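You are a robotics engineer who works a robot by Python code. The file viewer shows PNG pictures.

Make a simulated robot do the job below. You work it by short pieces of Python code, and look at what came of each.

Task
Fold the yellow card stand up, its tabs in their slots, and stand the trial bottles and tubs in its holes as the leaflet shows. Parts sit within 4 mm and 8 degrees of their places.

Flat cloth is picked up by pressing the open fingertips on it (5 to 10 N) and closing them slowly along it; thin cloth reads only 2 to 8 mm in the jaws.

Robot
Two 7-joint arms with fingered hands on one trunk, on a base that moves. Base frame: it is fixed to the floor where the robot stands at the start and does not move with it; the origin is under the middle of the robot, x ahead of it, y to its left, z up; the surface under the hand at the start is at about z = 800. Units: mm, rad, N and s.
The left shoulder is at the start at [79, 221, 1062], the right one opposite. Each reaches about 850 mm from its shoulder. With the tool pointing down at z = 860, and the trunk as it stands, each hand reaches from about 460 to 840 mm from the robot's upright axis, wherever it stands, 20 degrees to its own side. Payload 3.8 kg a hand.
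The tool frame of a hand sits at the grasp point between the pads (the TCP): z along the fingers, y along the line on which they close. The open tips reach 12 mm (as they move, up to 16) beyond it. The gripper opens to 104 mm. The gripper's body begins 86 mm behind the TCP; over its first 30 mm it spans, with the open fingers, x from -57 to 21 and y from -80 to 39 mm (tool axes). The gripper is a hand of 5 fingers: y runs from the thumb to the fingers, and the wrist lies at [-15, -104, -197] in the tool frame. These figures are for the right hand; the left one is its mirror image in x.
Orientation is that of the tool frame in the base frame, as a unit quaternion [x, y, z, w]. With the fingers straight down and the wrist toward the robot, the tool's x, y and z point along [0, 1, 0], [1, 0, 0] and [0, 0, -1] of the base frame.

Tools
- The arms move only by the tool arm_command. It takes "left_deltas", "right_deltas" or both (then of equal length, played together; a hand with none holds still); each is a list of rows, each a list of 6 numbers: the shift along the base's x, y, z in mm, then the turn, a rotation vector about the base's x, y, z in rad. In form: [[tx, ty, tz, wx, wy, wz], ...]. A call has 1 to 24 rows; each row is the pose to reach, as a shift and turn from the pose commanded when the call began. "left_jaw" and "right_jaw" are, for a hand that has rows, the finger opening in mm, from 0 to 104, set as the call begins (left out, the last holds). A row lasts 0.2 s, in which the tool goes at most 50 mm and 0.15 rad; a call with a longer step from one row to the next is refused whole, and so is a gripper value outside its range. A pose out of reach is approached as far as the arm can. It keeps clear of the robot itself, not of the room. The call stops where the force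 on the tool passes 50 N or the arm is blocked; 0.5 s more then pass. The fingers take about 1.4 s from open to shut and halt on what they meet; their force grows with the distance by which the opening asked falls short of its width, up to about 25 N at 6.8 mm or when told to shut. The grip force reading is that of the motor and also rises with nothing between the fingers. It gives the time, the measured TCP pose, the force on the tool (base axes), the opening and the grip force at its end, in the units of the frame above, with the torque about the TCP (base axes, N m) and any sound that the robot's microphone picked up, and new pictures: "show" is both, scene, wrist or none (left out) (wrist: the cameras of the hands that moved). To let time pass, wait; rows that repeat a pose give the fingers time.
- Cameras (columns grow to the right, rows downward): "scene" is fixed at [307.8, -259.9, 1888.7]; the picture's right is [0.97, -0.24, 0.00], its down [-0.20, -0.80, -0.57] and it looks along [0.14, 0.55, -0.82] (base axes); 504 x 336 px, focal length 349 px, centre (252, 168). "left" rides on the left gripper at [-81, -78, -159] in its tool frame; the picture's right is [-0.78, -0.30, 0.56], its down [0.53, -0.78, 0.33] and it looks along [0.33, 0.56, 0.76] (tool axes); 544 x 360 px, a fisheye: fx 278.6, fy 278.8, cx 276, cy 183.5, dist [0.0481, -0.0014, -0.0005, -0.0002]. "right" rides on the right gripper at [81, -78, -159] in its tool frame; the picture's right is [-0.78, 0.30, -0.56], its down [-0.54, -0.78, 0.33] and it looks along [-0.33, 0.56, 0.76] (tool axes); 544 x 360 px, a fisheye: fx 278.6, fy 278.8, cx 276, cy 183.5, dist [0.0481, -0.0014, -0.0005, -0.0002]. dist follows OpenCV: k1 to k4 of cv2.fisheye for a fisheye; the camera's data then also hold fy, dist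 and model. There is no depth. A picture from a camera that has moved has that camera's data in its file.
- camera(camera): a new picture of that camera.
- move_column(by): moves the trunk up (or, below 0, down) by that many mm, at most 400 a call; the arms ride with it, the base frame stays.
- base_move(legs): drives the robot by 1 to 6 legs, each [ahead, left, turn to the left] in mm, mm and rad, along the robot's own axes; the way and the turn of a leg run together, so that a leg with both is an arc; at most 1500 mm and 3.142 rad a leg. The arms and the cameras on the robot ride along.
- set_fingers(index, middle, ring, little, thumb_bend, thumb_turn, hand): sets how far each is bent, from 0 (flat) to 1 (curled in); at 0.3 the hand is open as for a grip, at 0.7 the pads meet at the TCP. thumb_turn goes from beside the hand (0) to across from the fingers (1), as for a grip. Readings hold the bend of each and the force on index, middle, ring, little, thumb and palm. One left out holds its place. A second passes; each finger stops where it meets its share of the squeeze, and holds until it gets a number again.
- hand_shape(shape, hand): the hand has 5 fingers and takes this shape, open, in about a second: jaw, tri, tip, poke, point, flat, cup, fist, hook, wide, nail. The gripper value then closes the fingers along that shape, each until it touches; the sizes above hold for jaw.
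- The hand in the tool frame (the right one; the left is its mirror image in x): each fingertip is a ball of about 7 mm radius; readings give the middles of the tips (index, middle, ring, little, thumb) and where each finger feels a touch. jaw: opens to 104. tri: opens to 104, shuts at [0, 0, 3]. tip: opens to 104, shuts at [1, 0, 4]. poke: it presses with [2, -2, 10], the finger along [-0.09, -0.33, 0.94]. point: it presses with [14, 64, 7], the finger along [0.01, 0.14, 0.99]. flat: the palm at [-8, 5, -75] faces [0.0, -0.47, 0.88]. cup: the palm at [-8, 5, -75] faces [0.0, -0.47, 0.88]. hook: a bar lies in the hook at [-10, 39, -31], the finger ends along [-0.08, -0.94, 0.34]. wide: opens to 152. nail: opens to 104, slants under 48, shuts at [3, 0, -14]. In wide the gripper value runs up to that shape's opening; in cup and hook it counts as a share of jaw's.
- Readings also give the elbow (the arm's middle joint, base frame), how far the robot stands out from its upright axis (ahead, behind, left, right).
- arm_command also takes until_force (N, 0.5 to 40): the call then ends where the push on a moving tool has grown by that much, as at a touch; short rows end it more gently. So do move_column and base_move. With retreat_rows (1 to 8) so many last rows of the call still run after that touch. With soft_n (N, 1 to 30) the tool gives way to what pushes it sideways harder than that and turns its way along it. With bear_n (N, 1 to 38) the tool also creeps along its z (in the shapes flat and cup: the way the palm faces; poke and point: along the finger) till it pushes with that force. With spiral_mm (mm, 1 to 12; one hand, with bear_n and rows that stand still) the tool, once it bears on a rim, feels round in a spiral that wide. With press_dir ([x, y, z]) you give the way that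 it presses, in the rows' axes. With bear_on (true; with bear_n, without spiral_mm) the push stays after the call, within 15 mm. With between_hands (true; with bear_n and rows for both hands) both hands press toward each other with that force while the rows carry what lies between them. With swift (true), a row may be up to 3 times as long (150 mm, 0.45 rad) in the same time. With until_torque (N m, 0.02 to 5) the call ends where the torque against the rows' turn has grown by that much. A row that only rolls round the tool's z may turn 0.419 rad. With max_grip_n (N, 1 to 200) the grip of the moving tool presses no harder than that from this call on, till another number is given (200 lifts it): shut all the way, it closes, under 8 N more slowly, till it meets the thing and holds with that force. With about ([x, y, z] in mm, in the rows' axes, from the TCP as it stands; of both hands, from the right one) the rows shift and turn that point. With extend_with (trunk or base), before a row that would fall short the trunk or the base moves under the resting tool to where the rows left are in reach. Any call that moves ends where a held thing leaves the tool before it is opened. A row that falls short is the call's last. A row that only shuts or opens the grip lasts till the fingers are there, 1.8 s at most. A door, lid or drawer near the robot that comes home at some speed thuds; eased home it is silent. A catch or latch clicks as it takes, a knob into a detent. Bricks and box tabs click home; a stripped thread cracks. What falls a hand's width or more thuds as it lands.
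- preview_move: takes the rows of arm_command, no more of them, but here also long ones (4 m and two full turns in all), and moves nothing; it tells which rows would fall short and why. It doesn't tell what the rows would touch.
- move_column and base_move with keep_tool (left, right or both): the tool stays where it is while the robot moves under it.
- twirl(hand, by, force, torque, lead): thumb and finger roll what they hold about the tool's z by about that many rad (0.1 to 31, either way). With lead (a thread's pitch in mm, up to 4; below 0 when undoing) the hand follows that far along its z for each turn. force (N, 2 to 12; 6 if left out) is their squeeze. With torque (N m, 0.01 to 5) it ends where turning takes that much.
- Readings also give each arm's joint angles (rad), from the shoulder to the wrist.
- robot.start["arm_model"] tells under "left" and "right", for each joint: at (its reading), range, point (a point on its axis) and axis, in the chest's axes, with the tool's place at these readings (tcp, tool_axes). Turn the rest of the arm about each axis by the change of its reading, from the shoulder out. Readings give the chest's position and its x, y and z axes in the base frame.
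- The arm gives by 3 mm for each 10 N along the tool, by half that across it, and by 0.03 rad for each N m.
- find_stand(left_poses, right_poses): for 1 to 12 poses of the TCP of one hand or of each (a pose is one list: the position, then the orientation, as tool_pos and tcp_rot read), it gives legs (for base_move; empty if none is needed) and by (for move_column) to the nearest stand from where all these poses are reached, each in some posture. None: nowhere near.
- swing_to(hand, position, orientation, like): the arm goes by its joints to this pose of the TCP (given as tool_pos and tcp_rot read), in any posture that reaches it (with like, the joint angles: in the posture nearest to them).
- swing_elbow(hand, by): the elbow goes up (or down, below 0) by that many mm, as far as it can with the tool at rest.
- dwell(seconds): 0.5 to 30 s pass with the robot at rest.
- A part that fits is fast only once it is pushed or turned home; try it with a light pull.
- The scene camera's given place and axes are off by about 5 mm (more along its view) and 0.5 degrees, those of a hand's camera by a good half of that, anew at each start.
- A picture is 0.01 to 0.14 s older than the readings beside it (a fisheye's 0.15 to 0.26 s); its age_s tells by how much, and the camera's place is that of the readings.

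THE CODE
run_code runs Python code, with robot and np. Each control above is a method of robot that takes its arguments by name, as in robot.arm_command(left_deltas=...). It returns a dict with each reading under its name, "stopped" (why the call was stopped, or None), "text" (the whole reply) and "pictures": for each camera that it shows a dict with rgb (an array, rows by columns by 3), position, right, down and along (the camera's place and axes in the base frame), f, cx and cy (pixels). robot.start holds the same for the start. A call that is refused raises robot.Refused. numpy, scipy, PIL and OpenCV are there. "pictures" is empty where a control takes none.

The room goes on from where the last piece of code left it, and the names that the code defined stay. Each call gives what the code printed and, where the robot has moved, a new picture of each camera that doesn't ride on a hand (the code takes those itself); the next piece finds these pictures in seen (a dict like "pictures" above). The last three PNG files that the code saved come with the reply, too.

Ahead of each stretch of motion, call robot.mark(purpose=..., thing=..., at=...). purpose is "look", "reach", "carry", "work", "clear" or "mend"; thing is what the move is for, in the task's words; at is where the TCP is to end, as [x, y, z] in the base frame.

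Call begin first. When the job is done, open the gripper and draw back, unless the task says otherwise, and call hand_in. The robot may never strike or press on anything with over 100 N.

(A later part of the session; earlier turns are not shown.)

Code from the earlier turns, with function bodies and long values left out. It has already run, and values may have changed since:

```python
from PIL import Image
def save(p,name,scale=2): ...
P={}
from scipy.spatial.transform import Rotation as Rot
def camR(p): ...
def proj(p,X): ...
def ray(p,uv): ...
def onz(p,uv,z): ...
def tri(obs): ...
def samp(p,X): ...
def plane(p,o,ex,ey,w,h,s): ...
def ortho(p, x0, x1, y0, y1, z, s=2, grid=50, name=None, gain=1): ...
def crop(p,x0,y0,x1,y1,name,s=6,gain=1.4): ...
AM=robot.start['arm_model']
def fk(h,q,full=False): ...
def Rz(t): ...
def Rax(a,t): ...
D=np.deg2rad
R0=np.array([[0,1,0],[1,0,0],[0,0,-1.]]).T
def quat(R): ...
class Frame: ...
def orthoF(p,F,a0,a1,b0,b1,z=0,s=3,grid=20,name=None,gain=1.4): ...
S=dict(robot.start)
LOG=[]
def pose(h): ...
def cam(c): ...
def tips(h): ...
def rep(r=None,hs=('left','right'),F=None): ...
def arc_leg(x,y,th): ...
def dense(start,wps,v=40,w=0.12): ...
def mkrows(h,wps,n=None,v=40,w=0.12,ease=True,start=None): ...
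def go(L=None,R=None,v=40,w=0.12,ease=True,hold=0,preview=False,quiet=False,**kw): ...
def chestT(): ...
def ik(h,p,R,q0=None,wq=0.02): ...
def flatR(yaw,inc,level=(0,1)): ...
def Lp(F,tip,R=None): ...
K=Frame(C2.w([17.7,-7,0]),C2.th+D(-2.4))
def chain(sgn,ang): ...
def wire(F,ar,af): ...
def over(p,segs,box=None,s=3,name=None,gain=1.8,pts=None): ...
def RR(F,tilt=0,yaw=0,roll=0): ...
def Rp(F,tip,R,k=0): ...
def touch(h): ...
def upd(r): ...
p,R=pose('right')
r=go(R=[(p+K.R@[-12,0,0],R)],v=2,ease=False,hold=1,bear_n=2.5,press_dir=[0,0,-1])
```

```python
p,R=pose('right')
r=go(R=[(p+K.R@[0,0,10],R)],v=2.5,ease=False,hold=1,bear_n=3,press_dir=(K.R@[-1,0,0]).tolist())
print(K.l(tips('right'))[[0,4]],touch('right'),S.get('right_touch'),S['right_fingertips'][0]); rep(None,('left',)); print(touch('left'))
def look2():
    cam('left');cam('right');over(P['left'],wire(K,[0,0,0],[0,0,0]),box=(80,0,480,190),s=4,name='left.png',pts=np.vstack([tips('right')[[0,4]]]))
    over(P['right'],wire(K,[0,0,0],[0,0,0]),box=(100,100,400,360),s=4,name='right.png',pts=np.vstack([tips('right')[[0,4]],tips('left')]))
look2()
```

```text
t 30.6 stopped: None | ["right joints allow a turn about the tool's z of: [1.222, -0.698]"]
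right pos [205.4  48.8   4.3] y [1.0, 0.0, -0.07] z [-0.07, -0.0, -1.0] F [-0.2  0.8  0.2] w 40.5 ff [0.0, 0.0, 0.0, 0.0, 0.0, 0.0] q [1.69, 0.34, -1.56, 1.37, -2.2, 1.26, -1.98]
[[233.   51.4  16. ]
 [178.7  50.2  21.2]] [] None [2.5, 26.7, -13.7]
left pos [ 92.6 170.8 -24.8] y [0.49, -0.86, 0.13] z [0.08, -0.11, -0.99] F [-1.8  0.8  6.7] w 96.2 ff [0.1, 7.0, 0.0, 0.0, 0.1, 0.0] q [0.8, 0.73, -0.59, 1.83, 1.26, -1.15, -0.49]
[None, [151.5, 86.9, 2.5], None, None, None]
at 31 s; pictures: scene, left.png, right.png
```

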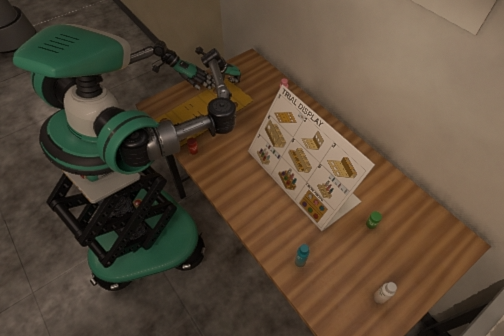

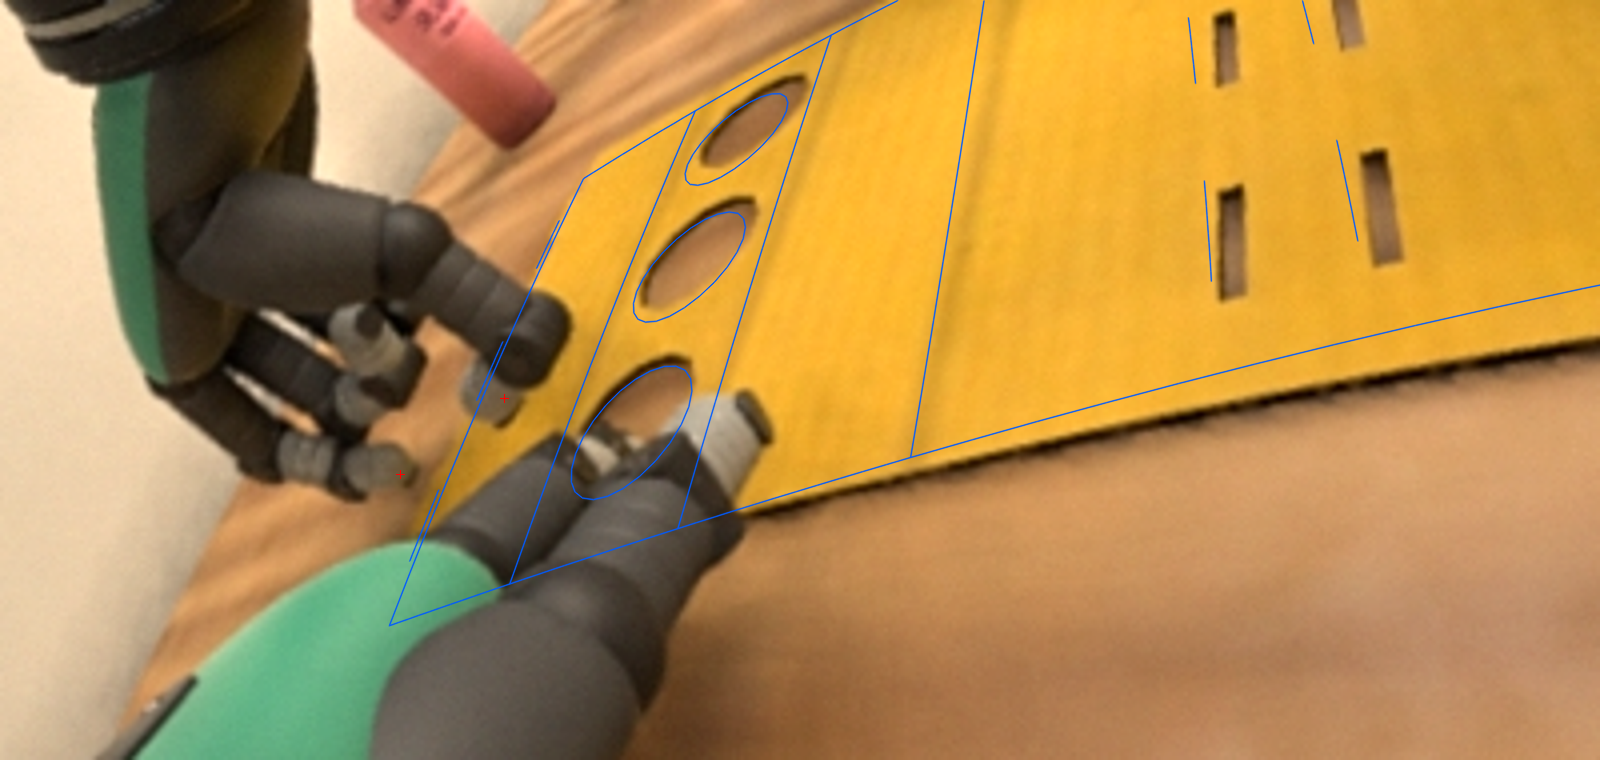

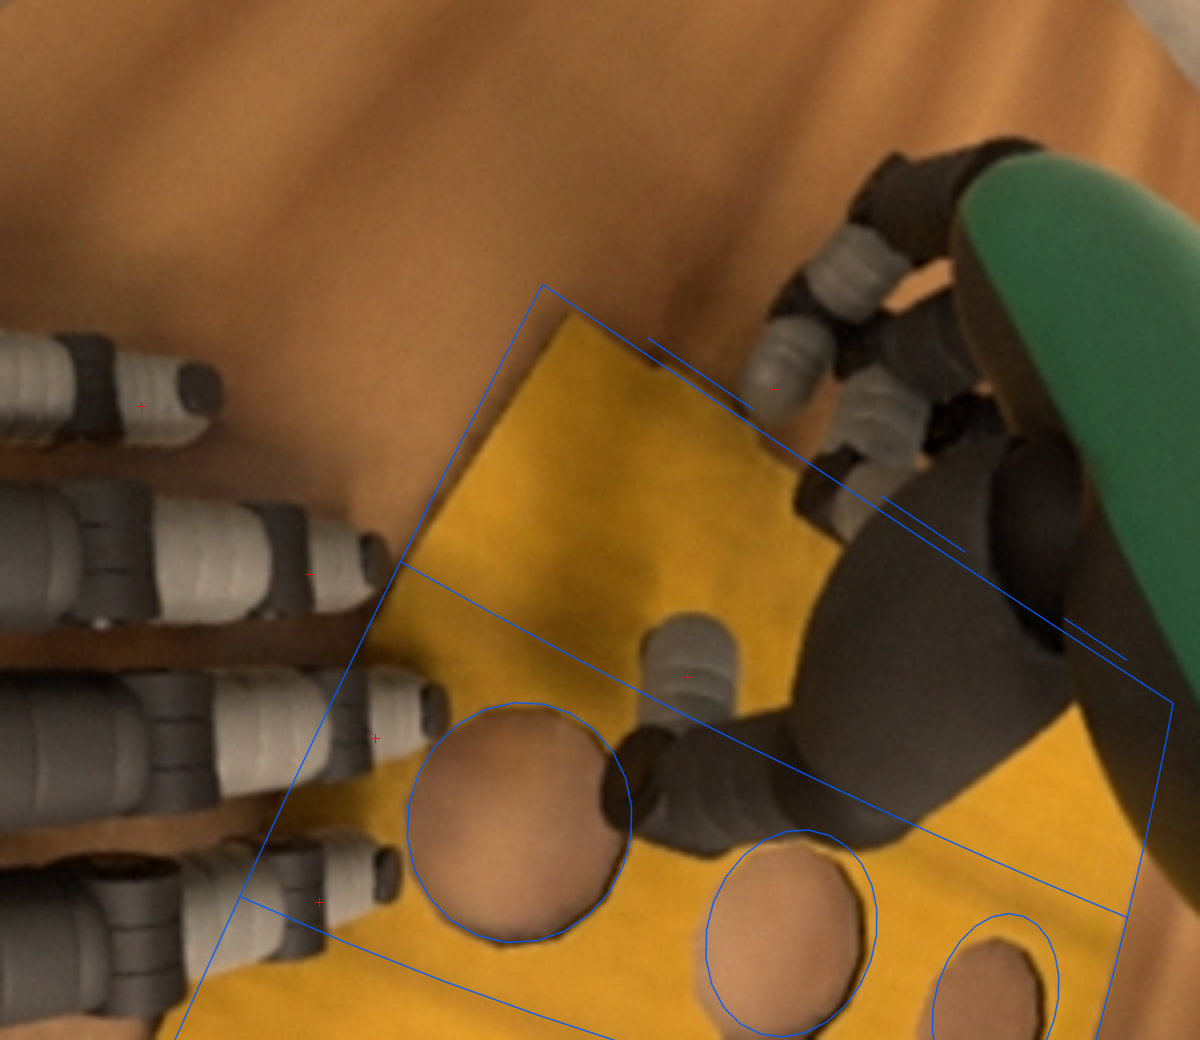

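```python
# analytic IK with swivel
def setup(h):
    p,R,pts,axs=fk(h,np.zeros(7),True)
    return dict(S=pts[1],U=pts[3]-pts[1],Fv=pts[5]-pts[3],wt=R.T@(pts[5]-p),Rt=R,sg=1 if h=='left' else -1,lo=np.array(AM[h]['range'])[:,0],hi=np.array(AM[h]['range'])[:,1])
G={h:setup(h) for h in ('left','right')}
q4g=np.linspace(-0.15,2.52,400)
for h in G:
    g=G[h]; g['d']=np.linalg.norm(g['U']+Rot.from_rotvec(np.outer(q4g,[0,-1,0])).apply(g['Fv']),axis=1)
SW=np.deg2rad(np.arange(-180,180,6.))
def aik(h,p,R):
    g=G[h]; W=p+R@g['wt']-g['S']; d=np.linalg.norm(W)
    if d>g['d'][25] or d<g['d'][-1]: return None
    q4=np.interp(-d,-g['d'],q4g); R4=Rax([0,-1,0],q4); w0=g['U']+R4@g['Fv']
    def bas(w,e):
        w=w/np.linalg.norm(w); e=e-w*(e@w); e/=np.linalg.norm(e); return np.c_[w,e,np.cross(w,e)]
    Rs0=bas(W,np.array([0,0.001,-1.]))@bas(w0,g['U']).T
    Rs=Rot.from_rotvec(np.outer(SW,W/d))*Rot.from_matrix(Rs0)
    e=Rs.as_euler('YXZ'); sg=g['sg']
    q1=-e[:,0]; q2=sg*e[:,1]; q3=sg*e[:,2]
    Rw=(Rs*Rot.from_matrix(R4)).inv()*Rot.from_matrix(R@g['Rt'].T); e=Rw.as_euler('ZYZ')
    wrap=lambda x:(x+np.pi)%(2*np.pi)-np.pi
    A=np.c_[q1,q2,q3,np.full(len(SW),q4),sg*e[:,0],-e[:,1],sg*e[:,2]]
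    B=A.copy(); B[:,4]=wrap(B[:,4]+np.pi); B[:,5]*=-1; B[:,6]=wrap(B[:,6]+np.pi)
    Q=np.vstack([A,B]); el=np.vstack([Rs.apply(g['U'])+g['S']]*2)
    return Q,el
o,Rc=chestT(); p,R=pose('left'); Q,el=aik('left',Rc.T@(p-o),Rc.T@R); i=np.argmin(np.abs(Q-S['left_joint angles']).sum(1)); print(Q[i].round(2).tolist(),S['left_joint angles'])
p,R=pose('right'); Q,el=aik('right',Rc.T@(p-o),Rc.T@R); i=np.argmin(np.abs(Q-S['right_joint angles']).sum(1)); print(Q[i].round(2).tolist(),S['right_joint angles'])
Rc0=np.array([[0.97,0,-0.243],[0,1,0],[0.243,0,0.97]]).T
def feas(h,path,st,dz=0,step=0.55):
    # path in card frame, st=(a,b,heading)
    Rb=Rz(st[2])@Rc0; o=np.array([st[0],st[1],272+dz])+Rz(st[2])@[42,0,0]
    g=G[h]; val=None; hist=[]
    for p,R in path:
        r=aik(h,Rb.T@(p-o),Rb.T@R)
        if r is None: return -9,None
        Q,el=r; m=np.minimum(Q-g['lo'],g['hi']-Q); m[:,3]=np.minimum(m[:,3]*1.5,1); m=m.min(1)
        if val is None: val=m; bk=None
        else:
            ok=np.abs(Q[:,None]-Qp[None]).max(2)<step; V=np.where(ok,val[None]-1e-3*np.abs(Q[:,None]-Qp[None]).sum(2),-5); bk=V.argmax(1); val=np.minimum(m,V.max(1))
        Qp=Q; hist.append((Q,el@Rb.T+o,bk))
    i=val.argmax(); best=val[i]; out=[]
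    for Q,el,bk in hist[::-1]:
        out.append(np.r_[Q[i],el[i]]); 
        if bk is not None: i=bk[i]
    return best,np.array(out[::-1])
def sidepose(sg,ang,thumb_in,psi=0,s=None,b=85):
    c=chain(sg,ang); d2=(c[3]-c[2])/np.linalg.norm(c[3]-c[2]); d=np.array([d2[0],0,d2[1]]); n=sg*np.array([-d2[1],0,d2[0]])
    s=s if s is not None else (26 if sg>0 else 13)
    y=-n if thumb_in else n; z=np.array([0,-1,0])*np.cos(D(psi))+d*np.sin(D(psi))
    pt=np.array([c[2,0],b,c[2,1]])+s*d-1.2*n
    return pt-3*z,np.c_[np.cross(y,z),y,z]
import time,warnings; warnings.filterwarnings('ignore')
t0=time.time()
for sg in (1,-1):
  for th_in in (True,False):
    path=[sidepose(sg,[s,s,s],th_in) for s in np.linspace(0,90,22)]; res=[]
    for hd in (0,-25,-50,-70,-90):
        for a in (-600,-500,-400,-300,-200,-100,0):
            for b in (100,250,400,550,700,850):
                if a>-480 and b<380: continue
                m,_=feas('left',path,(a,b,D(hd)))
                if m>0: res.append((round(m,2),hd,a,b))
    print(sg,th_in,len(res),sorted(res)[::-1][:14],time.time()-t0)
```

```text
[0.82, 0.76, -0.63, 1.83, 1.28, -1.12, -0.48] [0.796, 0.728, -0.588, 1.827, 1.258, -1.152, -0.49]
[1.66, 0.34, -1.52, 1.37, -2.23, 1.28, -1.99] [1.693, 0.344, -1.559, 1.37, -2.197, 1.264, -1.979]
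1 True 58 [(np.float64(0.7), -70, -500, 550), (np.float64(0.69), -90, -500, 550), (np.float64(0.67), -25, -500, 250), (np.float64(0.66), -70, -500, 400), (np.float64(0.64), -50, -500, 250), (np.float64(0.61), -25, -500, 400), (np.float64(0.57), -50, -500, 400), (np.float64(0.57), -90, -500, 700), (np.float64(0.56), -70, -600, 400), (np.float64(0.52), -25, -400, 400), (np.float64(0.49), -50, -400, 400), (np.float64(0.44), -90, -500, 400), (np.float64(0.43), -50, -600, 250), (np.float64(0.43), -70, -400, 550)] 6.905282020568848
1 False 16 [(np.float64(0.29), -25, -300, 400), (np.float64(0.29), -70, -200, 700), (np.float64(0.23), -90, -300, 700), (np.float64(0.22), -50, -300, 550), (np.float64(0.22), -70, -100, 700), (np.float64(0.18), -50, -200, 550), (np.float64(0.16), -70, -300, 550), (np.float64(0.15), -25, -200, 400), (np.float64(0.14), -90, -200, 700), (np.float64(0.12), 0, -200, 400), (np.float64(0.1), -90, 0, 700), (np.float64(0.08), -50, -100, 550), (np.float64(0.06), -90, -100, 700), (np.float64(0.03), -70, -200, 550)] 10.450187921524048
-1 True 72 [(np.float64(0.73), -70, -400, 700), (np.float64(0.7), -90, -300, 850), (np.float64(0.69), -70, -300, 700), (np.float64(0.67), -25, -600, 400), (np.float64(0.67), -90, -200, 700), (np.float64(0.66), -50, -400, 550), (np.float64(0.6), -90, -300, 700), (np.float64(0.59), -50, -300, 550), (np.float64(0.5), 0, -500, 250), (np.float64(0.5), -90, -100, 700), (np.float64(0.49), -90, -400, 850), (np.float64(0.48), -70, -600, 700), (np.float64(0.45), -50, -600, 550), (np.float64(0.45), -90, -600, 700)] 18.614980697631836
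-1 False 17 [(np.float64(0.15), -25, -600, 250), (np.float64(0.14), -25, -600, 100), (np.float64(0.12), 0, -500, 250), (np.float64(0.1), -90, -600, 550), (np.float64(0.09), -50, -600, 400), (np.float64(0.09), -70, -600, 550), (np.float64(0.08), 0, -500, 100), (np.float64(0.07), -90, -500, 700), (np.float64(0.06), -90, -300, 850), (np.float64(0.05), 0, 0, 400), (np.float64(0.04), -90, -600, 250), (np.float64(0.03), -70, -600, 100), (np.float64(0.03), -90, -400, 700), (np.float64(0.02), -70, -500, 700)] 25.69665241241455
at 31 s; pictures: none, as the robot has not moved
```

```python
T=Frame([85,925,800],D(22.5))
ims=[]
pics=[(c,p) for c,p,s in LOG if c=='right']
print(len(pics),[T.l(p['position']).round(0).tolist() for c,p in pics])
for c,p in [pics[0],pics[1],pics[3],pics[-1]]:
    ims.append(orthoF(p,T,-40,660,-120,60,z=0,s=1.8,grid=20,gain=1.9))
ims.append(orthoF(P['scene'],T,-40,660,-120,60,z=0,s=1.8,grid=20,gain=1.5))
Image.fromarray(np.hstack(ims)).save('o1.png')
a=orthoF(P['right'],K,-100,260,-110,110,z=2,s=3.2,grid=20,gain=1.9)
b=orthoF(P['left'],K,-100,260,-110,110,z=2,s=3.2,grid=20,gain=1.9)
Image.fromarray(np.hstack([a,b])).save('o2.png')
```

```text
8 [[53.0, -35.0, 462.0], [52.0, -31.0, 461.0], [212.0, -180.0, 216.0], [70.0, -156.0, 171.0], [337.0, -78.0, 209.0], [338.0, -78.0, 171.0], [304.0, -82.0, 160.0], [303.0, -82.0, 169.0]]
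at 31 s; pictures: o1.png, o2.png
```

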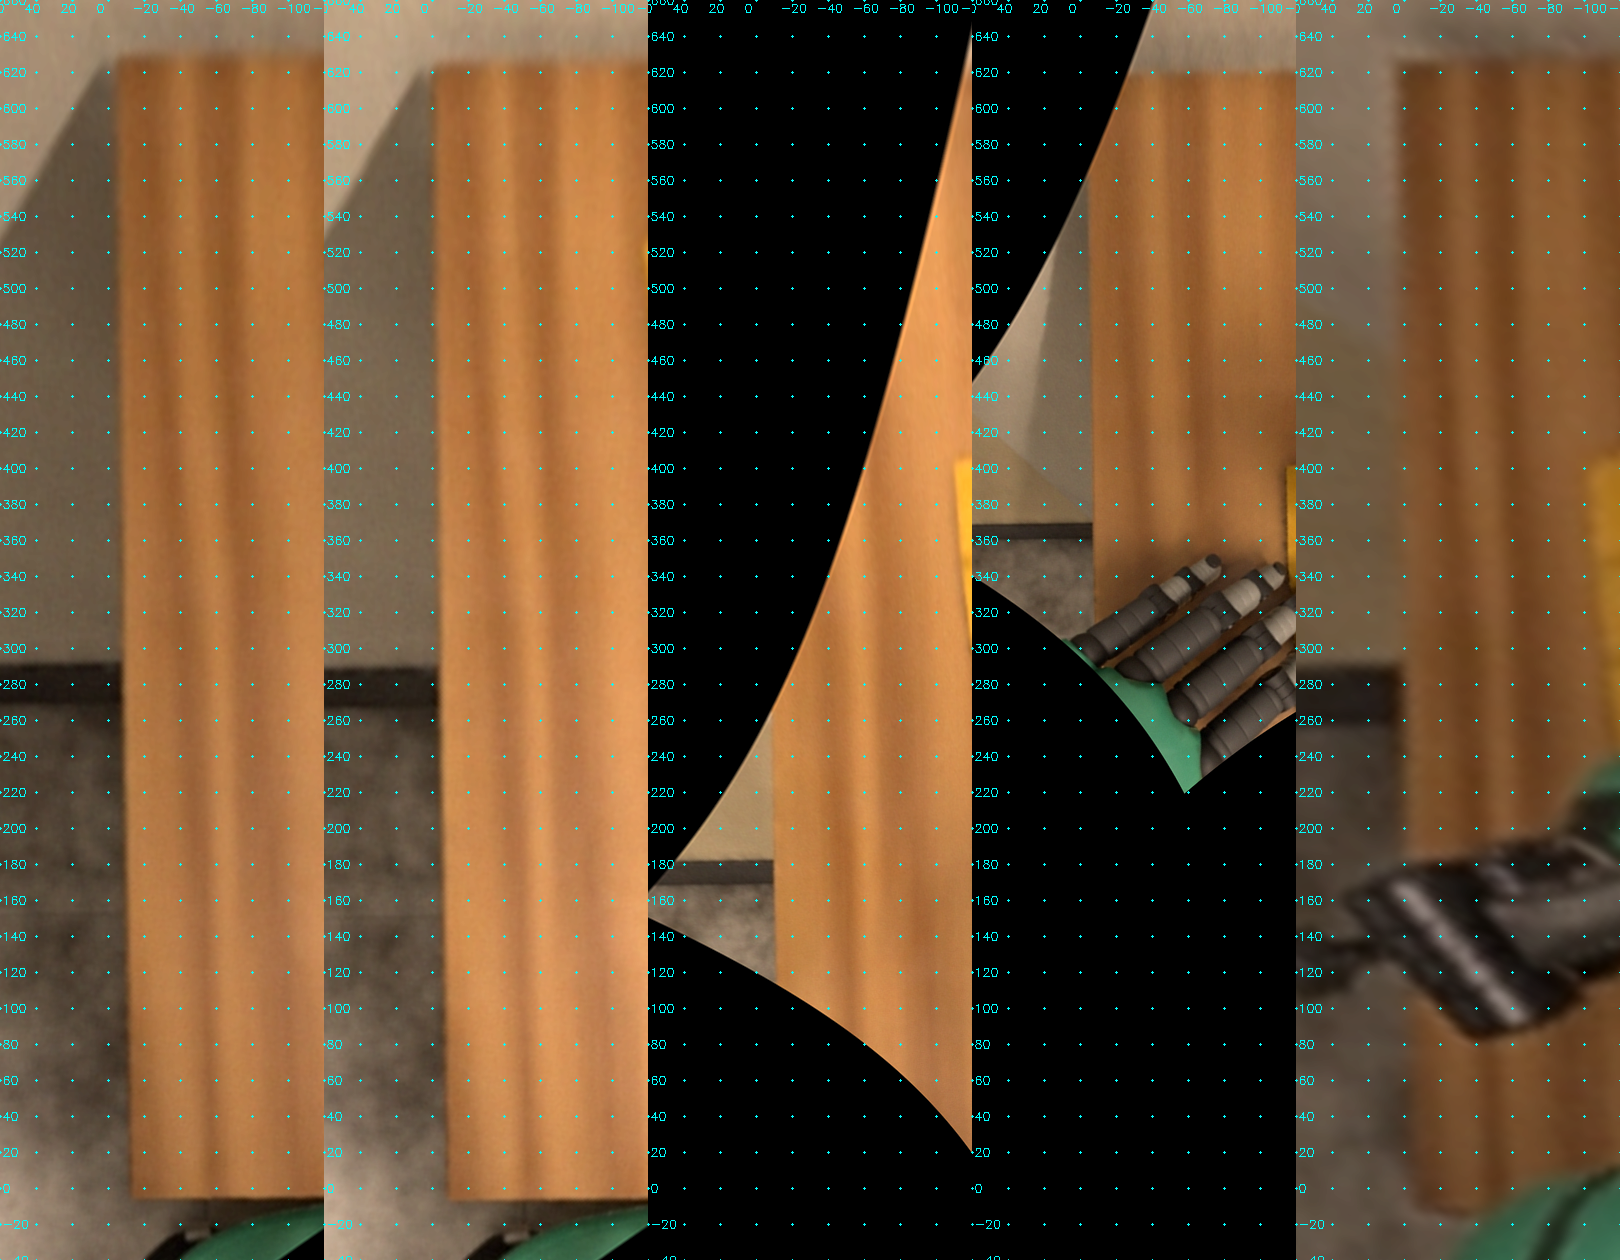

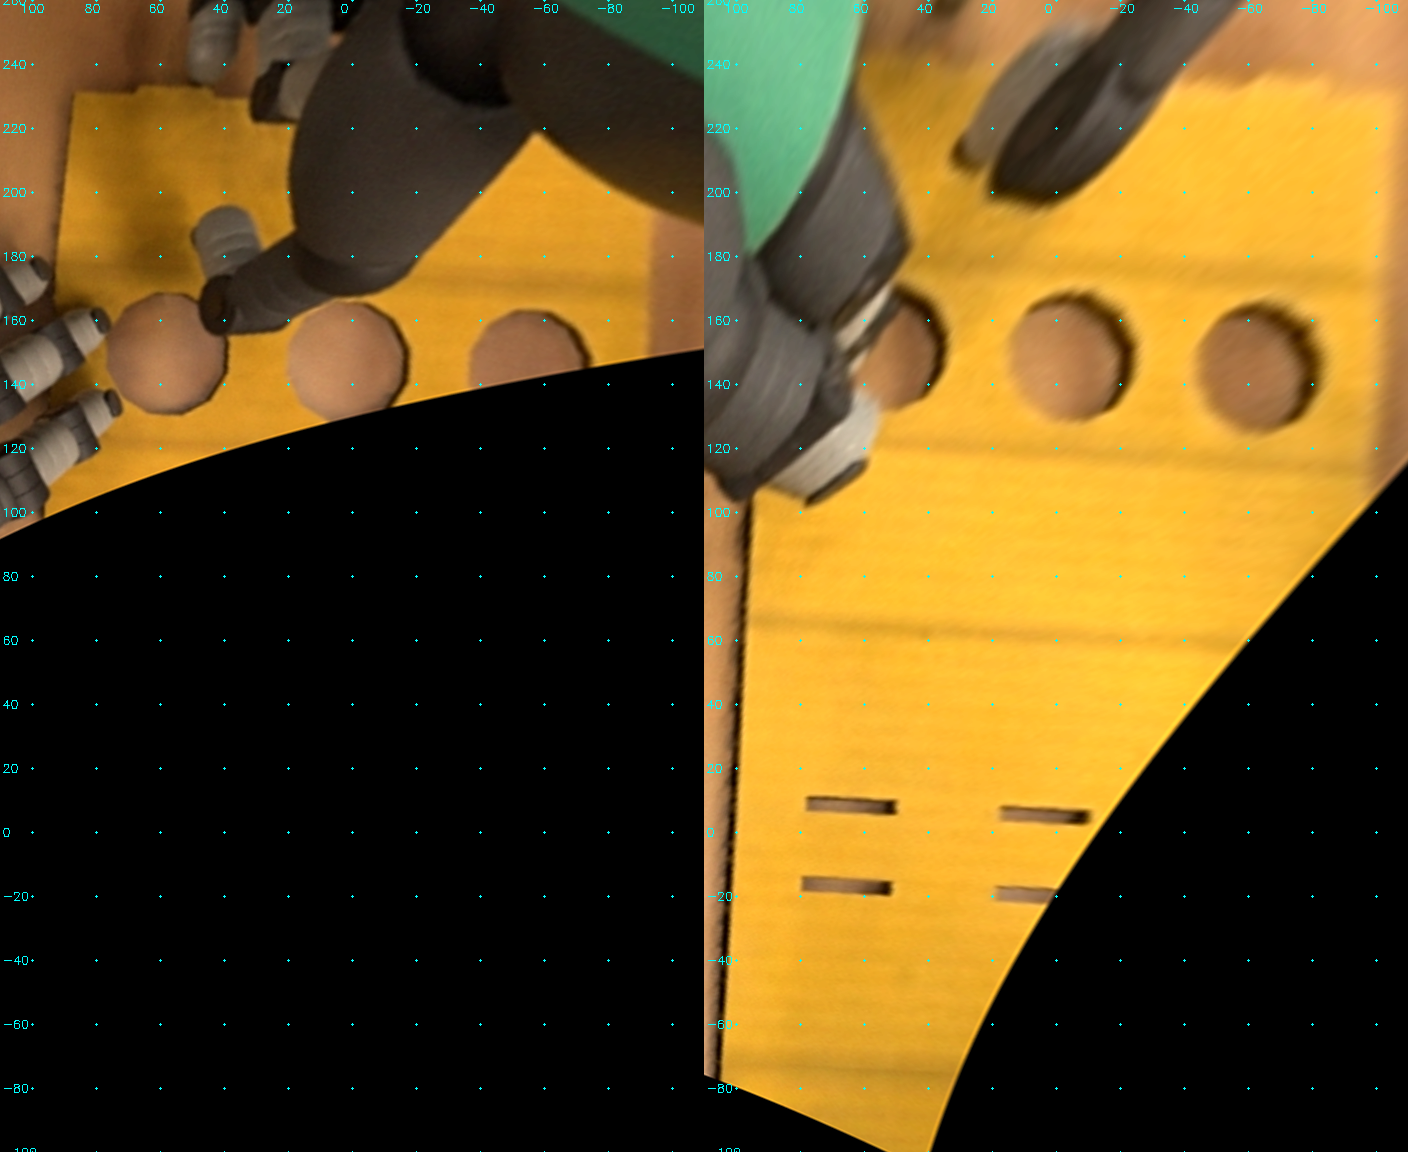

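```python
T=Frame(T.w([-5,-11.5,0]),D(23.1))
K=Frame(K.w([-7,6,0]),K.th+D(-2.7)); C=K
print('card in T',T.l(K.o),np.rad2deg(K.th-T.th))
KT=Frame(T.w([185,-66.5,0]),T.th)
x,y,hd=S['robot x, y, heading']; print('robot in KT',KT.l([x,y,800]),np.rad2deg(hd-KT.th))
pr=[sidepose(1,[s,s,s],True) for s in np.linspace(0,90,22)]; pf=[sidepose(-1,[s,s,s],True) for s in np.linspace(0,90,22)]
res=[]
for hd in (-10,-25,-40,-55):
    Rr=Rz(D(-10))@R0
    pR=[(np.array([-70,b,11.]),Rr) for b in np.linspace(-140,0,4)]
    for a in (-620,-570,-520,-470,-420):
        for b in (200,280,360,440,520):
            m1,o1=feas('left',pr,(a,b,D(hd)))
            if m1<0.2: continue
            m2,o2=feas('left',pf,(a,b,D(hd))); m3,_=feas('right',pR,(a,b,D(hd)))
            res.append((round(float(min(m1,m2)),2),round(float(m1),2),round(float(m2),2),round(float(m3),2),hd,a,b))
for r_ in sorted(res)[::-1][:22]: print(r_)
```

```text
card in T [ 176.3 -214.6    0. ] 3.91545437040485
robot in KT [-445.  -170.2    0. ] 9.100228086352267
(0.42, 0.42, 0.43, 0.72, -25, -470, 440)
(0.41, 0.43, 0.41, -9.0, -10, -420, 360)
(0.4, 0.4, 0.43, 0.7, -55, -420, 520)
(0.37, 0.37, 0.53, 0.48, -25, -420, 440)
(0.36, 0.63, 0.36, 1.0, -40, -470, 440)
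(0.35, 0.35, 0.6, 1.0, -40, -420, 520)
(0.34, 0.71, 0.34, 0.99, -40, -520, 440)
(0.34, 0.53, 0.34, 0.82, -40, -420, 440)
(0.33, 0.71, 0.33, -9.0, -55, -570, 440)
(0.32, 0.62, 0.32, 0.78, -40, -570, 360)
(0.3, 0.62, 0.3, 0.07, -10, -470, 280)
(0.3, 0.3, 0.49, 1.0, -40, -470, 520)
(0.24, 0.65, 0.24, 0.25, -25, -420, 360)
(0.2, 0.71, 0.2, 0.51, -25, -470, 360)
(0.18, 0.64, 0.18, 0.68, -25, -520, 280)
(0.17, 0.81, 0.17, -5.0, -55, -520, 440)
(0.17, 0.78, 0.17, 0.94, -40, -520, 360)
(0.16, 0.66, 0.16, -9.0, -10, -420, 280)
(0.15, 0.42, 0.15, -9.0, -55, -520, 520)
(0.11, 0.71, 0.11, 0.67, -55, -470, 440)
(0.09, 0.56, 0.09, 0.66, -40, -570, 280)
(0.07, 0.65, 0.07, 0.25, -55, -570, 360)
at 31 s; pictures: none, as the robot has not moved
```

```python
def virt(st):
    x,y,hd=S['robot x, y, heading']; th=hd-D(st[2]); return Frame(np.r_[np.array([x,y])-Rz(th)[:2,:2]@st[:2],800],th)
def prev(h,poses):
    p0,Ra=pose(h); rows=[np.r_[p-p0,Rot.from_matrix(R@Ra.T).as_rotvec()].tolist() for p,R in poses]
    r=robot.preview_move(**{h+'_deltas':rows}); return r['text']
def W(F,pr): return F.w(pr[0]),F.R@pr[1]
for st in [(-480,440,-30),(-520,440,-40),(-520,380,-30)]:
    print('==',st)
    for pth in (pr,pf):
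        m,o=feas('left',pth,(st[0],st[1],D(st[2]))); print(round(m,2)); 
        if st[0]==-480: print(np.round(o[::3,:7],2).tolist(),o[::3,7:].round(0).tolist())
    V=virt(np.array(st,float))
    for sg in (1,-1):
        ps=[W(V,sidepose(sg,[s,s,s],True)) for s in np.linspace(0,90,19)]
        p0,Ra=pose('left'); pre=(ps[0][0]+V.R@[0,60,0],ps[0][1])
        print(sg,np.rad2deg(Rot.from_matrix(pre[1]@Ra.T).as_rotvec()),prev('left',[(p0+[0,0,60],Ra),pre]+ps).split('\nleft fingertips')[0])
```

```text
== (-480, 440, -30)
0.43
[[1.46, 0.36, -1.35, 0.77, 2.07, -0.75, 2.08], [1.08, 0.39, -0.77, 1.28, 0.89, -0.66, 2.25], [0.76, 0.18, -0.44, 1.51, 0.31, -0.46, 1.81], [0.65, 0.17, -0.48, 1.52, 0.93, 0.04, 0.61], [0.83, 0.38, -0.85, 1.37, 0.55, 0.6, 0.68], [0.89, 0.33, -0.84, 1.17, 0.02, 0.95, 0.56], [0.98, 0.31, -0.83, 1.05, -0.4, 1.18, 0.28], [1.02, 0.34, -0.81, 1.11, -0.83, 1.21, -0.02]] [[-29.0, 523.0, 171.0], [-62.0, 561.0, 93.0], [-137.0, 542.0, 23.0], [-161.0, 553.0, 7.0], [-108.0, 581.0, 41.0], [-101.0, 562.0, 48.0], [-88.0, 548.0, 64.0], [-78.0, 551.0, 75.0]]
0.21
[[1.66, 0.47, -1.93, 2.09, 0.34, -0.67, -1.95], [2.01, 0.48, -2.17, 2.0, 1.41, 0.04, -2.25], [2.04, 0.45, -2.29, 1.79, 0.88, 0.65, -1.15], [1.9, 0.42, -2.31, 1.59, 1.06, 1.09, -0.75], [1.55, 0.49, -2.01, 1.46, 1.12, 1.17, -0.29], [1.41, 0.47, -1.93, 1.47, 1.46, 1.21, 0.01], [1.42, 0.46, -1.97, 1.6, 1.95, 1.21, 0.26], [1.48, 0.48, -1.98, 1.76, 2.45, 1.11, 0.53]] [[-14.0, 551.0, 209.0], [-11.0, 554.0, 298.0], [-12.0, 550.0, 303.0], [-11.0, 539.0, 265.0], [-20.0, 559.0, 180.0], [-32.0, 561.0, 145.0], [-33.0, 558.0, 145.0], [-26.0, 560.0, 162.0]]
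1 [ 117.1  -64.7 -116.9] left hand would fall short: row 2, 3, 4, 14, 15, 16, 17, 18, 19, 20, 21 (row 2: joint 7 at its end (1 is at the shoulder); short by 46.0 mm and 0.698 rad; another posture of the arm reaches the last pose; with extend_with the robot looks for a place from which the rows are in reach)
-1 [ 117.1  -64.7 -116.9] left hand would fall short: row 14, 15, 16, 17, 18, 19, 20, 21 (row 14: the arm would meet the other arm; short by 16.0 mm and 0.314 rad; another posture of the arm reaches the last pose; with extend_with the robot looks for a place from which the rows are in reach)
== (-520, 440, -40)
0.71
0.34
1 [ 118.1  -52.4 -112.2] left hand would fall short: row 2, 3, 4, 5, 6, 7, 18, 19, 20, 21 (row 2: joint 7 at its end (1 is at the shoulder); short by 56.0 mm and 0.698 rad; another posture of the arm reaches the last pose; with extend_with the robot looks for a place from which the rows are in reach)
-1 [ 118.1  -52.4 -112.2] every row is in reach
== (-520, 380, -30)
0.73
0.33
1 [ 117.1  -64.7 -116.9] left hand would fall short: row 2, 3, 4, 5, 17, 18, 19, 20, 21 (row 2: joint 7 at its end (1 is at the shoulder); short by 56.0 mm and 0.803 rad; another posture of the arm reaches the last pose; with extend_with the robot looks for a place from which the rows are in reach)
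-1 [ 117.1  -64.7 -116.9] left hand would fall short: row 14, 15, 16, 17, 18, 19, 20, 21 (row 14: the arm would meet the other arm; short by 11.0 mm and 0.209 rad; another posture of the arm reaches the last pose; with extend_with the robot looks for a place from which the rows are in reach)
at 31 s; pictures: scene
```

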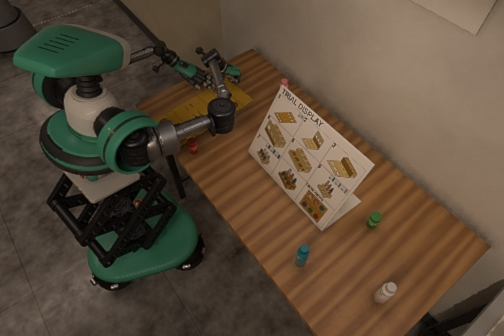

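```python
def track(h,path,st,q0,dz=0):
    Rb=Rz(D(st[2]))@Rc0; o=np.array([st[0],st[1],272+dz])+Rz(D(st[2]))@[42,0,0]; g=G[h]; out=[]; q=np.array(q0)
    for p,R in path:
        r=aik(h,Rb.T@(p-o),Rb.T@R)
        if r is None: out.append(np.full(10,np.nan)); continue
        Q,el=r; m=np.minimum(Q-g['lo'],g['hi']-Q)
        c=((Q-q)**2).sum(1)+2*(np.maximum(0.35-m,0)**2).sum(1)+100*(m.min(1)<0)
        i=c.argmin(); q=Q[i]; out.append(np.r_[q,el[i]@Rb.T+o])
    return np.array(out)
pr2=[sidepose(1,[s,s,s],True) for s in np.linspace(0,90,46)]; pf2=[sidepose(-1,[s,s,s],True) for s in np.linspace(0,90,46)]
for st in [(-510,420,-35),(-540,360,-30)]:
  for nm,pth in (('rear',pr2),('front',pf2)):
    for q0 in ([1.1,.4,-.8,1.0,1.5,-.7,2.2],[1.1,.4,-.8,1.0,-1.5,.7,-1.0],[.7,.6,-.6,2,-.7,-.7,-1.5],[.7,.6,-.6,2,2.4,.7,1.5],[1.6,.5,-1.9,2,.3,-.7,-2]):
        o=track('left',pth,st,q0); jump=np.abs(np.diff(o[:,:7],axis=0)).max(); m=np.minimum(o[:,:7]-G['left']['lo'],G['left']['hi']-o[:,:7]).min()
        print(st,nm,'jump %.2f margin %.2f min|q6| %.2f'%(jump,m,np.abs(o[:,5]).min()),o[0,:7].round(2).tolist(),o[22,:7].round(2).tolist(),o[-1,:7].round(2).tolist(),'elbow z',o[:,9].min().round())
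```

```text
(-510, 420, -35) rear jump 0.54 margin 0.30 min|q6| 0.03 [1.24, 0.42, -0.75, 0.8, 1.6, -0.97, 2.09] [0.52, -0.03, -0.05, 1.52, -1.07, 0.42, 2.13] [0.81, -0.02, 0.12, 1.15, -1.64, 1.7, 0.14] elbow z -10.0
(-510, 420, -35) rear jump 4.20 margin 0.01 min|q6| 0.05 [1.28, 0.45, -0.86, 0.8, -1.45, 0.93, -1.06] [0.81, 0.59, -0.8, 1.52, -2.02, -0.45, -2.56] [1.49, 0.66, -1.7, 1.15, 0.09, 1.11, -0.45] elbow z 8.0
(-510, 420, -35) rear jump 4.20 margin 0.01 min|q6| 0.05 [1.4, 0.52, -1.21, 0.8, -1.13, 0.82, -1.1] [0.81, 0.59, -0.8, 1.52, -2.02, -0.45, -2.56] [1.49, 0.66, -1.7, 1.15, 0.09, 1.11, -0.45] elbow z 8.0
(-510, 420, -35) rear jump 0.54 margin 0.30 min|q6| 0.03 [1.4, 0.52, -1.21, 0.8, 2.02, -0.82, 2.04] [0.52, -0.03, -0.05, 1.52, -1.07, 0.42, 2.13] [0.81, -0.02, 0.12, 1.15, -1.64, 1.7, 0.14] elbow z -10.0
(-510, 420, -35) rear jump 4.20 margin 0.01 min|q6| 0.05 [1.82, 0.45, -2.28, 0.8, 0.09, 0.65, -1.54] [0.81, 0.59, -0.8, 1.52, -2.02, -0.45, -2.56] [1.49, 0.66, -1.7, 1.15, 0.09, 1.11, -0.45] elbow z 8.0
(-510, 420, -35) front jump 3.38 margin 0.01 min|q6| 0.33 [0.31, 0.28, -0.62, 2.18, 0.47, -1.14, 2.96] [1.33, 0.76, -1.6, 1.57, 0.53, 0.96, -0.26] [1.26, 0.73, -1.72, 1.83, 2.32, 0.98, 0.44] elbow z -30.0
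(-510, 420, -35) front jump 0.45 margin 0.10 min|q6| 0.08 [0.44, 0.43, -0.75, 2.18, -2.64, 1.06, -0.01] [0.61, 0.41, -0.52, 1.57, -0.63, 0.99, 0.49] [0.11, -0.3, -0.1, 1.83, 0.81, -0.33, 0.47] elbow z -30.0
(-510, 420, -35) front jump 0.39 margin 0.07 min|q6| 0.08 [1.05, 0.73, -1.34, 2.18, 0.49, -0.8, -2.57] [0.57, 0.34, -0.44, 1.57, 2.4, -1.04, -2.59] [0.34, 0.35, -0.59, 1.83, 2.29, 0.36, -0.4] elbow z -30.0
(-510, 420, -35) front jump 3.38 margin 0.01 min|q6| 0.33 [0.31, 0.28, -0.62, 2.18, 0.47, -1.14, 2.96] [1.33, 0.76, -1.6, 1.57, 0.53, 0.96, -0.26] [1.26, 0.73, -1.72, 1.83, 2.32, 0.98, 0.44] elbow z -30.0
(-510, 420, -35) front jump 0.32 margin 0.16 min|q6| 0.06 [1.69, 0.69, -1.97, 2.18, 0.3, -0.62, -1.95] [1.8, 0.63, -2.26, 1.57, 1.05, 1.21, -0.53] [1.67, 0.59, -2.21, 1.83, 2.47, 1.19, 0.7] elbow z 196.0
(-540, 360, -30) rear jump 0.54 margin 0.30 min|q6| 0.02 [1.33, 0.31, -0.68, 0.54, 1.61, -1.08, 1.87] [0.57, 0.14, -0.16, 1.47, -0.81, 0.43, 2.07] [0.87, 0.11, -0.04, 1.04, -1.44, 1.71, 0.1] elbow z -5.0
(-540, 360, -30) rear jump 4.06 margin 0.01 min|q6| 0.06 [1.36, 0.34, -0.79, 0.54, -1.43, 1.05, -1.27] [0.89, 0.65, -0.89, 1.47, -2.15, -0.49, -2.31] [1.55, 0.61, -1.82, 1.04, 0.16, 1.27, -0.47] elbow z 33.0
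(-540, 360, -30) rear jump 4.06 margin 0.01 min|q6| 0.06 [1.43, 0.39, -1.12, 0.54, -1.11, 0.98, -1.3] [0.89, 0.65, -0.89, 1.47, -2.15, -0.49, -2.31] [1.55, 0.61, -1.82, 1.04, 0.16, 1.27, -0.47] elbow z 33.0
(-540, 360, -30) rear jump 0.54 margin 0.30 min|q6| 0.02 [1.43, 0.39, -1.12, 0.54, 2.03, -0.98, 1.84] [0.57, 0.14, -0.16, 1.47, -0.81, 0.43, 2.07] [0.87, 0.11, -0.04, 1.04, -1.44, 1.71, 0.1] elbow z -5.0
(-540, 360, -30) rear jump 4.06 margin 0.01 min|q6| 0.03 [1.73, 0.36, -2.24, 0.54, 0.08, 0.85, -1.57] [1.35, 0.78, -1.57, 1.47, -1.61, -0.8, -2.47] [1.55, 0.61, -1.82, 1.04, 0.16, 1.27, -0.47] elbow z 44.0
(-540, 360, -30) front jump 3.32 margin 0.00 min|q6| 0.58 [0.3, 0.41, -0.57, 2.22, 0.66, -1.11, 2.87] [1.33, 0.79, -1.58, 1.53, 0.43, 1.07, -0.13] [1.24, 0.81, -1.69, 1.85, 2.21, 0.83, 0.52] elbow z -29.0
(-540, 360, -30) front jump 0.40 margin 0.29 min|q6| 0.01 [0.44, 0.57, -0.7, 2.22, -2.45, 1.0, -0.11] [0.66, 0.49, -0.58, 1.53, -0.51, 1.09, 0.48] [0.16, -0.03, -0.19, 1.85, 0.83, -0.29, 0.72] elbow z -31.0
(-540, 360, -30) front jump 1.24 margin 0.02 min|q6| 0.29 [1.12, 0.88, -1.4, 2.22, 0.64, -0.66, -2.69] [1.8, 0.66, -2.27, 1.53, 0.94, 1.29, -0.42] [1.68, 0.68, -2.22, 1.85, 2.34, 1.08, 0.77] elbow z 132.0
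(-540, 360, -30) front jump 3.32 margin 0.00 min|q6| 0.03 [2.26, 0.43, -2.56, 2.22, 2.77, 0.48, 2.23] [1.33, 0.79, -1.58, 1.53, 0.43, 1.07, -0.13] [1.24, 0.81, -1.69, 1.85, 2.21, 0.83, 0.52] elbow z 122.0
(-540, 360, -30) front jump 0.37 margin 0.03 min|q6| 0.08 [1.71, 0.82, -2.0, 2.22, 0.37, -0.48, -2.11] [1.8, 0.66, -2.27, 1.53, 0.94, 1.29, -0.42] [1.68, 0.68, -2.22, 1.85, 2.34, 1.08, 0.77] elbow z 199.0
at 31 s; pictures: none, as the robot has not moved
```

```python
def feas2(h,path,st,dz=0,step=0.4,elmin=-60):
    Rb=Rz(D(st[2]))@Rc0; o=np.array([st[0],st[1],272+dz])+Rz(D(st[2]))@[42,0,0]
    g=G[h]; val=None; hist=[]
    for p,R in path:
        r=aik(h,Rb.T@(p-o),Rb.T@R)
        if r is None: return -9,None
        Q,el=r; m=np.minimum(Q-g['lo'],g['hi']-Q); m[:,3]=np.minimum(m[:,3]*1.5,1); m=np.minimum(m.min(1),np.abs(Q[:,5])*1.2); elw=el@Rb.T+o
        if val is None: val=m; bk=None
        else:
            dq=np.abs(Q[:,None]-Qp[None]); V=np.where(dq.max(2)<step,val[None]-1e-3*dq.sum(2),-5); bk=V.argmax(1); val=np.minimum(m,V.max(1))
        if val.max()<0: return -1,None
        Qp=Q; hist.append((Q,elw,bk))
    i=val.argmax(); best=val[i]; out=[]
    for Q,el,bk in hist[::-1]:
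        out.append(np.r_[Q[i],el[i]])
        if bk is not None: i=bk[i]
    return best,np.array(out[::-1])
for nm,pth in (('rear',pr),('front',pf)):
    res=[]
    for hd in (0,-20,-40,-60):
        for a in (-660,-590,-520,-450,-380,-300,-200):
            for b in (100,200,300,400,500,600,700):
                if np.hypot(max(0,-185-a),max(0,b-66))<270: continue
                m,o=feas2('left',pth,(a,b,hd))
                if m>0.1: res.append((round(float(m),2),hd,a,b,o[0,:7].round(1).tolist(),o[11,:7].round(1).tolist(),o[-1,:7].round(1).tolist()))
    print(nm)
    for r_ in sorted(res)[::-1][:14]: print(r_)
```

```text
rear
(0.31, -40, -200, 500, [0.4, -0.0, -0.4, 1.9, 0.4, -1.2, 2.7], [0.8, 0.4, -1.3, 1.9, -1.5, -1.0, 2.6], [1.5, 0.5, -1.9, 1.9, -2.1, -0.3, 1.6])
(0.28, -20, -200, 400, [0.4, -0.0, -0.6, 1.9, 0.6, -1.3, 2.6], [0.8, 0.4, -1.6, 2.0, -1.6, -0.9, 2.7], [1.6, 0.4, -2.0, 1.9, -2.4, -0.4, 2.0])
(0.27, -60, -200, 600, [0.4, -0.0, -0.1, 1.9, 0.3, -1.2, 2.7], [0.7, 0.4, -1.0, 1.8, -1.5, -1.0, 2.6], [1.4, 0.7, -1.7, 1.8, -1.9, -0.3, 1.5])
(0.25, -60, -200, 500, [0.1, 0.0, 0.0, 2.2, 0.5, -1.3, 2.7], [0.3, 0.6, -0.9, 2.1, -1.7, -1.0, 2.6], [1.1, 1.0, -1.5, 2.2, -2.0, -0.2, 1.3])
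(0.24, -60, -200, 700, [0.7, -0.1, -0.1, 1.4, 0.3, -1.1, 2.8], [0.8, 0.1, -0.9, 1.4, -1.7, -0.8, 2.7], [1.3, 0.4, -1.5, 1.4, -2.6, -0.3, 2.2])
(0.23, -20, -200, 500, [0.7, -0.1, -0.8, 1.5, 0.6, -1.1, 2.8], [0.9, 0.0, -1.5, 1.6, -1.5, -0.9, 2.8], [1.5, 0.1, -1.9, 1.6, -2.5, -0.4, 2.1])
(0.22, -60, -300, 600, [0.6, 0.1, 0.1, 1.6, 0.5, -1.2, 2.6], [0.6, 0.5, -0.8, 1.8, -1.6, -0.8, 2.8], [1.5, 0.9, -1.8, 1.7, -2.4, -0.5, 2.1])
(0.22, -60, -590, 300, [0.4, 1.1, 0.0, 1.0, 1.9, -1.1, 1.9], [-0.4, 1.0, 0.4, 1.7, 0.9, 0.8, 1.0], [-0.1, 1.1, 0.2, 1.3, -0.4, 1.5, -0.2])
(0.21, -20, -520, 200, [1.3, 0.6, -0.9, 0.9, 1.9, -1.1, 1.9], [0.8, 0.8, -0.9, 1.6, 0.6, 0.7, 1.1], [1.0, 0.7, -1.0, 1.3, -0.5, 1.5, -0.1])
(0.21, -40, -200, 600, [0.7, -0.1, -0.5, 1.5, 0.4, -1.1, 2.8], [0.8, 0.1, -1.2, 1.5, -1.6, -0.9, 2.7], [1.4, 0.2, -1.7, 1.5, -2.6, -0.3, 2.2])
(0.2, -40, -590, 300, [1.3, 0.7, -0.7, 0.6, 1.8, -1.2, 1.8], [0.6, 0.9, -0.5, 1.5, 0.7, 0.7, 1.1], [0.9, 0.8, -0.7, 1.1, -0.5, 1.5, -0.2])
(0.2, -60, -300, 500, [0.3, 0.1, 0.2, 2.0, 0.6, -1.3, 2.5], [0.3, 0.8, -0.7, 2.1, -1.6, -0.9, 2.8], [1.1, 1.2, -1.5, 2.0, -2.7, -0.4, 2.1])
(0.19, -40, -520, 300, [1.0, 0.9, -0.7, 1.2, 1.8, -1.0, 2.1], [0.3, 0.8, -0.3, 1.8, 0.7, 0.5, 0.9], [0.6, 0.8, -0.4, 1.5, -0.7, 1.3, -0.0])
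(0.18, -20, -300, 400, [0.7, 0.1, -0.6, 1.6, 0.9, -1.2, 2.5], [0.1, -0.2, -0.5, 1.9, -1.0, 0.4, 1.7], [0.4, -0.0, -0.5, 1.7, -1.6, 1.3, 0.3])
front
(0.72, -40, -660, 400, [0.8, 0.9, -0.8, 2.0, -2.1, 0.7, -0.1], [1.1, 0.7, -1.0, 1.0, 0.1, 1.3, 0.3], [1.2, 0.9, -1.5, 1.5, 2.1, 0.6, 0.8])
(0.66, -60, -660, 500, [0.5, 1.1, -0.5, 2.0, -2.2, 0.7, 0.1], [0.8, 0.9, -0.7, 1.1, 0.2, 1.2, 0.2], [0.6, 1.0, -0.7, 1.6, 2.1, 0.6, 0.5])
(0.63, -20, -590, 400, [1.3, 0.5, -1.4, 1.8, -2.2, 0.6, 0.1], [1.4, 0.3, -1.6, 0.9, 0.5, 1.3, 0.2], [1.3, 0.4, -1.6, 1.4, 2.2, 0.6, 0.6])
(0.61, -20, -590, 300, [0.9, 0.8, -1.1, 2.1, -2.1, 0.8, -0.2], [1.1, 0.6, -1.2, 1.2, 0.1, 1.2, 0.3], [1.2, 0.7, -1.5, 1.7, 2.0, 0.5, 0.7])
(0.54, 0, -520, 300, [1.3, 0.4, -1.6, 2.0, -2.1, 0.7, 0.0], [1.3, 0.2, -1.6, 1.1, 0.3, 1.2, 0.2], [1.3, 0.3, -1.8, 1.6, 2.1, 0.6, 0.6])
(0.51, -20, -660, 300, [0.9, 0.7, -0.9, 1.9, -1.9, 0.8, -0.4], [1.3, 0.3, -1.2, 0.7, 0.1, 1.5, 0.4], [1.3, 0.7, -1.6, 1.4, 1.8, 0.5, 1.0])
(0.51, -40, -590, 400, [0.6, 0.9, -0.8, 2.1, -2.3, 0.8, 0.1], [0.8, 0.7, -0.8, 1.4, -0.0, 1.1, 0.3], [0.8, 0.9, -1.1, 1.8, 2.2, 0.6, 0.4])
(0.51, -40, -660, 300, [0.1, 1.0, -0.2, 2.2, -1.9, 0.8, -0.4], [0.7, 0.8, -0.6, 1.2, -0.0, 1.3, 0.4], [0.6, 1.1, -0.8, 1.7, 1.8, 0.4, 0.9])
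(0.49, 0, -590, 200, [1.2, 0.7, -1.4, 2.0, -1.7, 0.7, -0.5], [1.3, 0.2, -1.5, 0.9, 0.2, 1.5, 0.4], [1.4, 0.5, -1.8, 1.5, 1.7, 0.5, 1.2])
(0.47, -40, -590, 500, [1.1, 0.7, -1.2, 1.8, -2.4, 0.7, 0.3], [1.2, 0.5, -1.2, 1.0, 0.3, 1.1, 0.1], [1.0, 0.6, -1.3, 1.5, 2.2, 0.6, 0.4])
(0.45, 0, -520, 200, [1.2, 0.8, -1.5, 2.2, -1.9, 0.6, -0.3], [1.2, 0.4, -1.4, 1.3, 0.1, 1.3, 0.3], [1.3, 0.6, -1.7, 1.8, 1.9, 0.5, 0.8])
(0.45, -20, -660, 200, [0.9, 1.1, -1.1, 2.0, -1.5, 0.6, -0.7], [1.2, 0.6, -1.1, 1.0, 0.1, 1.5, 0.4], [1.1, 0.9, -1.3, 1.6, 1.4, 0.4, 1.3])
(0.45, -60, -660, 400, [-0.2, 0.9, 0.2, 2.2, -2.1, 0.8, -0.2], [0.3, 0.9, -0.1, 1.3, -0.1, 1.2, 0.4], [0.0, 1.2, -0.3, 1.8, 2.0, 0.6, 0.7])
(0.44, 0, -450, 300, [1.0, 0.4, -1.5, 2.2, -2.4, 0.8, 0.1], [1.1, 0.3, -1.4, 1.4, 0.0, 1.0, 0.3], [1.2, 0.4, -1.8, 1.8, 2.2, 0.7, 0.4])
at 31 s; pictures: none, as the robot has not moved
```

```python
robot.mark(purpose='mend',thing='yellow card stand',at=K.w([-61,-25,100]).tolist())
pl,Rl=pose('left'); p,R=pose('right')
x,y,hd=S['robot x, y, heading']; B=Frame([x,y,800],hd)
r=go(L=[(pl+[0,0,45],Rl),(pl+B.R@[-60,90,110],Rl)],R=[(p+[0,0,50],R),(B.w([680,-110,110]),B.R@R0)],right_jaw=66)
print(B.l(S['left_elbow']),B.l(S['right_elbow']))
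g1=KT.w([-560,-40,0]); g2=KT.w([-560,350,0]); h2=KT.th+D(-35)
l1=arc_leg(g1[0],g1[1],hd-D(5))
def leg_between(a,ha,b,hb):
    dt=hb-ha; d=Rz(-ha)[:2,:2]@(np.array(b[:2])-a[:2])
    if abs(dt)>1e-4: d=np.linalg.solve(np.array([[np.sin(dt),-(1-np.cos(dt))],[1-np.cos(dt),np.sin(dt)]])/dt,d)
    return [float(d[0]),float(d[1]),float(dt)]
l2=leg_between(g1,hd-D(5),g2,h2); print(l1,l2)
r=upd(robot.base_move(legs=[l1,l2])); rep(r); x,y,hd=S['robot x, y, heading']; print(KT.l([x,y,800]),np.rad2deg(hd-KT.th))
cam('right'); over(P['right'],wire(K,[0,0,0],[0,0,0])+[T.w(np.linspace([0,-300,0],[0,0,0],9)),T.w(np.linspace([0,0,0],[620,0,0],19))],name='right.png')
```

```text
t 32.7 stopped: None | ["left joints allow a turn about the tool's z of: [2.793, -2.967]", "right joints allow a turn about the tool's z of: [1.571, -0.524]"]
left pos [ 25.9 255.3  80.3] y [0.53, -0.84, 0.11] z [0.06, -0.09, -0.99] F [0.9 0.8 0.2] w 96.2 ff [0.0, 0.0, 0.1, 0.1, 0.0, 0.0] q [0.7, 1.05, -0.26, 2.07, 1.58, -1.32, -0.46]
right pos [249.6 -40.8 108.1] y [1.0, 0.09, -0.0] z [-0.0, 0.0, -1.0] F [1.  0.2 0.4] w 65.9 ff [0.0, 0.0, 0.0, 0.1, 0.0, 0.0] q [1.82, 0.58, -1.46, 1.45, -2.08, 1.27, -2.22]
[175.1 472.5 138.1] [ 343.8 -352.   269.9]
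[-99.37989348684953, 142.68134756525313, -0.08726646259971649] [-105.93795518276308, 383.30148121144776, -0.6824277183876087]
t 37.2 stopped: None | []
left pos [-12.3 391.7  81.7] y [-0.2, -0.97, 0.11] z [-0.01, -0.11, -0.99] F [ 0.7 -0.6  1.5] w 96.2 ff [0.0, 0.0, 0.0, 0.1, 0.1, 0.0] q [0.69, 1.05, -0.25, 2.07, 1.58, -1.31, -0.46]
right pos [-57.   23.5 108.5] y [0.78, -0.63, -0.0] z [-0.0, 0.0, -1.0] F [-0.1  0.3 -0.8] w 65.9 ff [0.1, 0.0, 0.1, 0.0, 0.0, 0.0] q [1.82, 0.58, -1.46, 1.45, -2.08, 1.27, -2.22]
[-556.8  350.8    0. ] -35.0748179182342
at 37 s; pictures: scene, right.png
```

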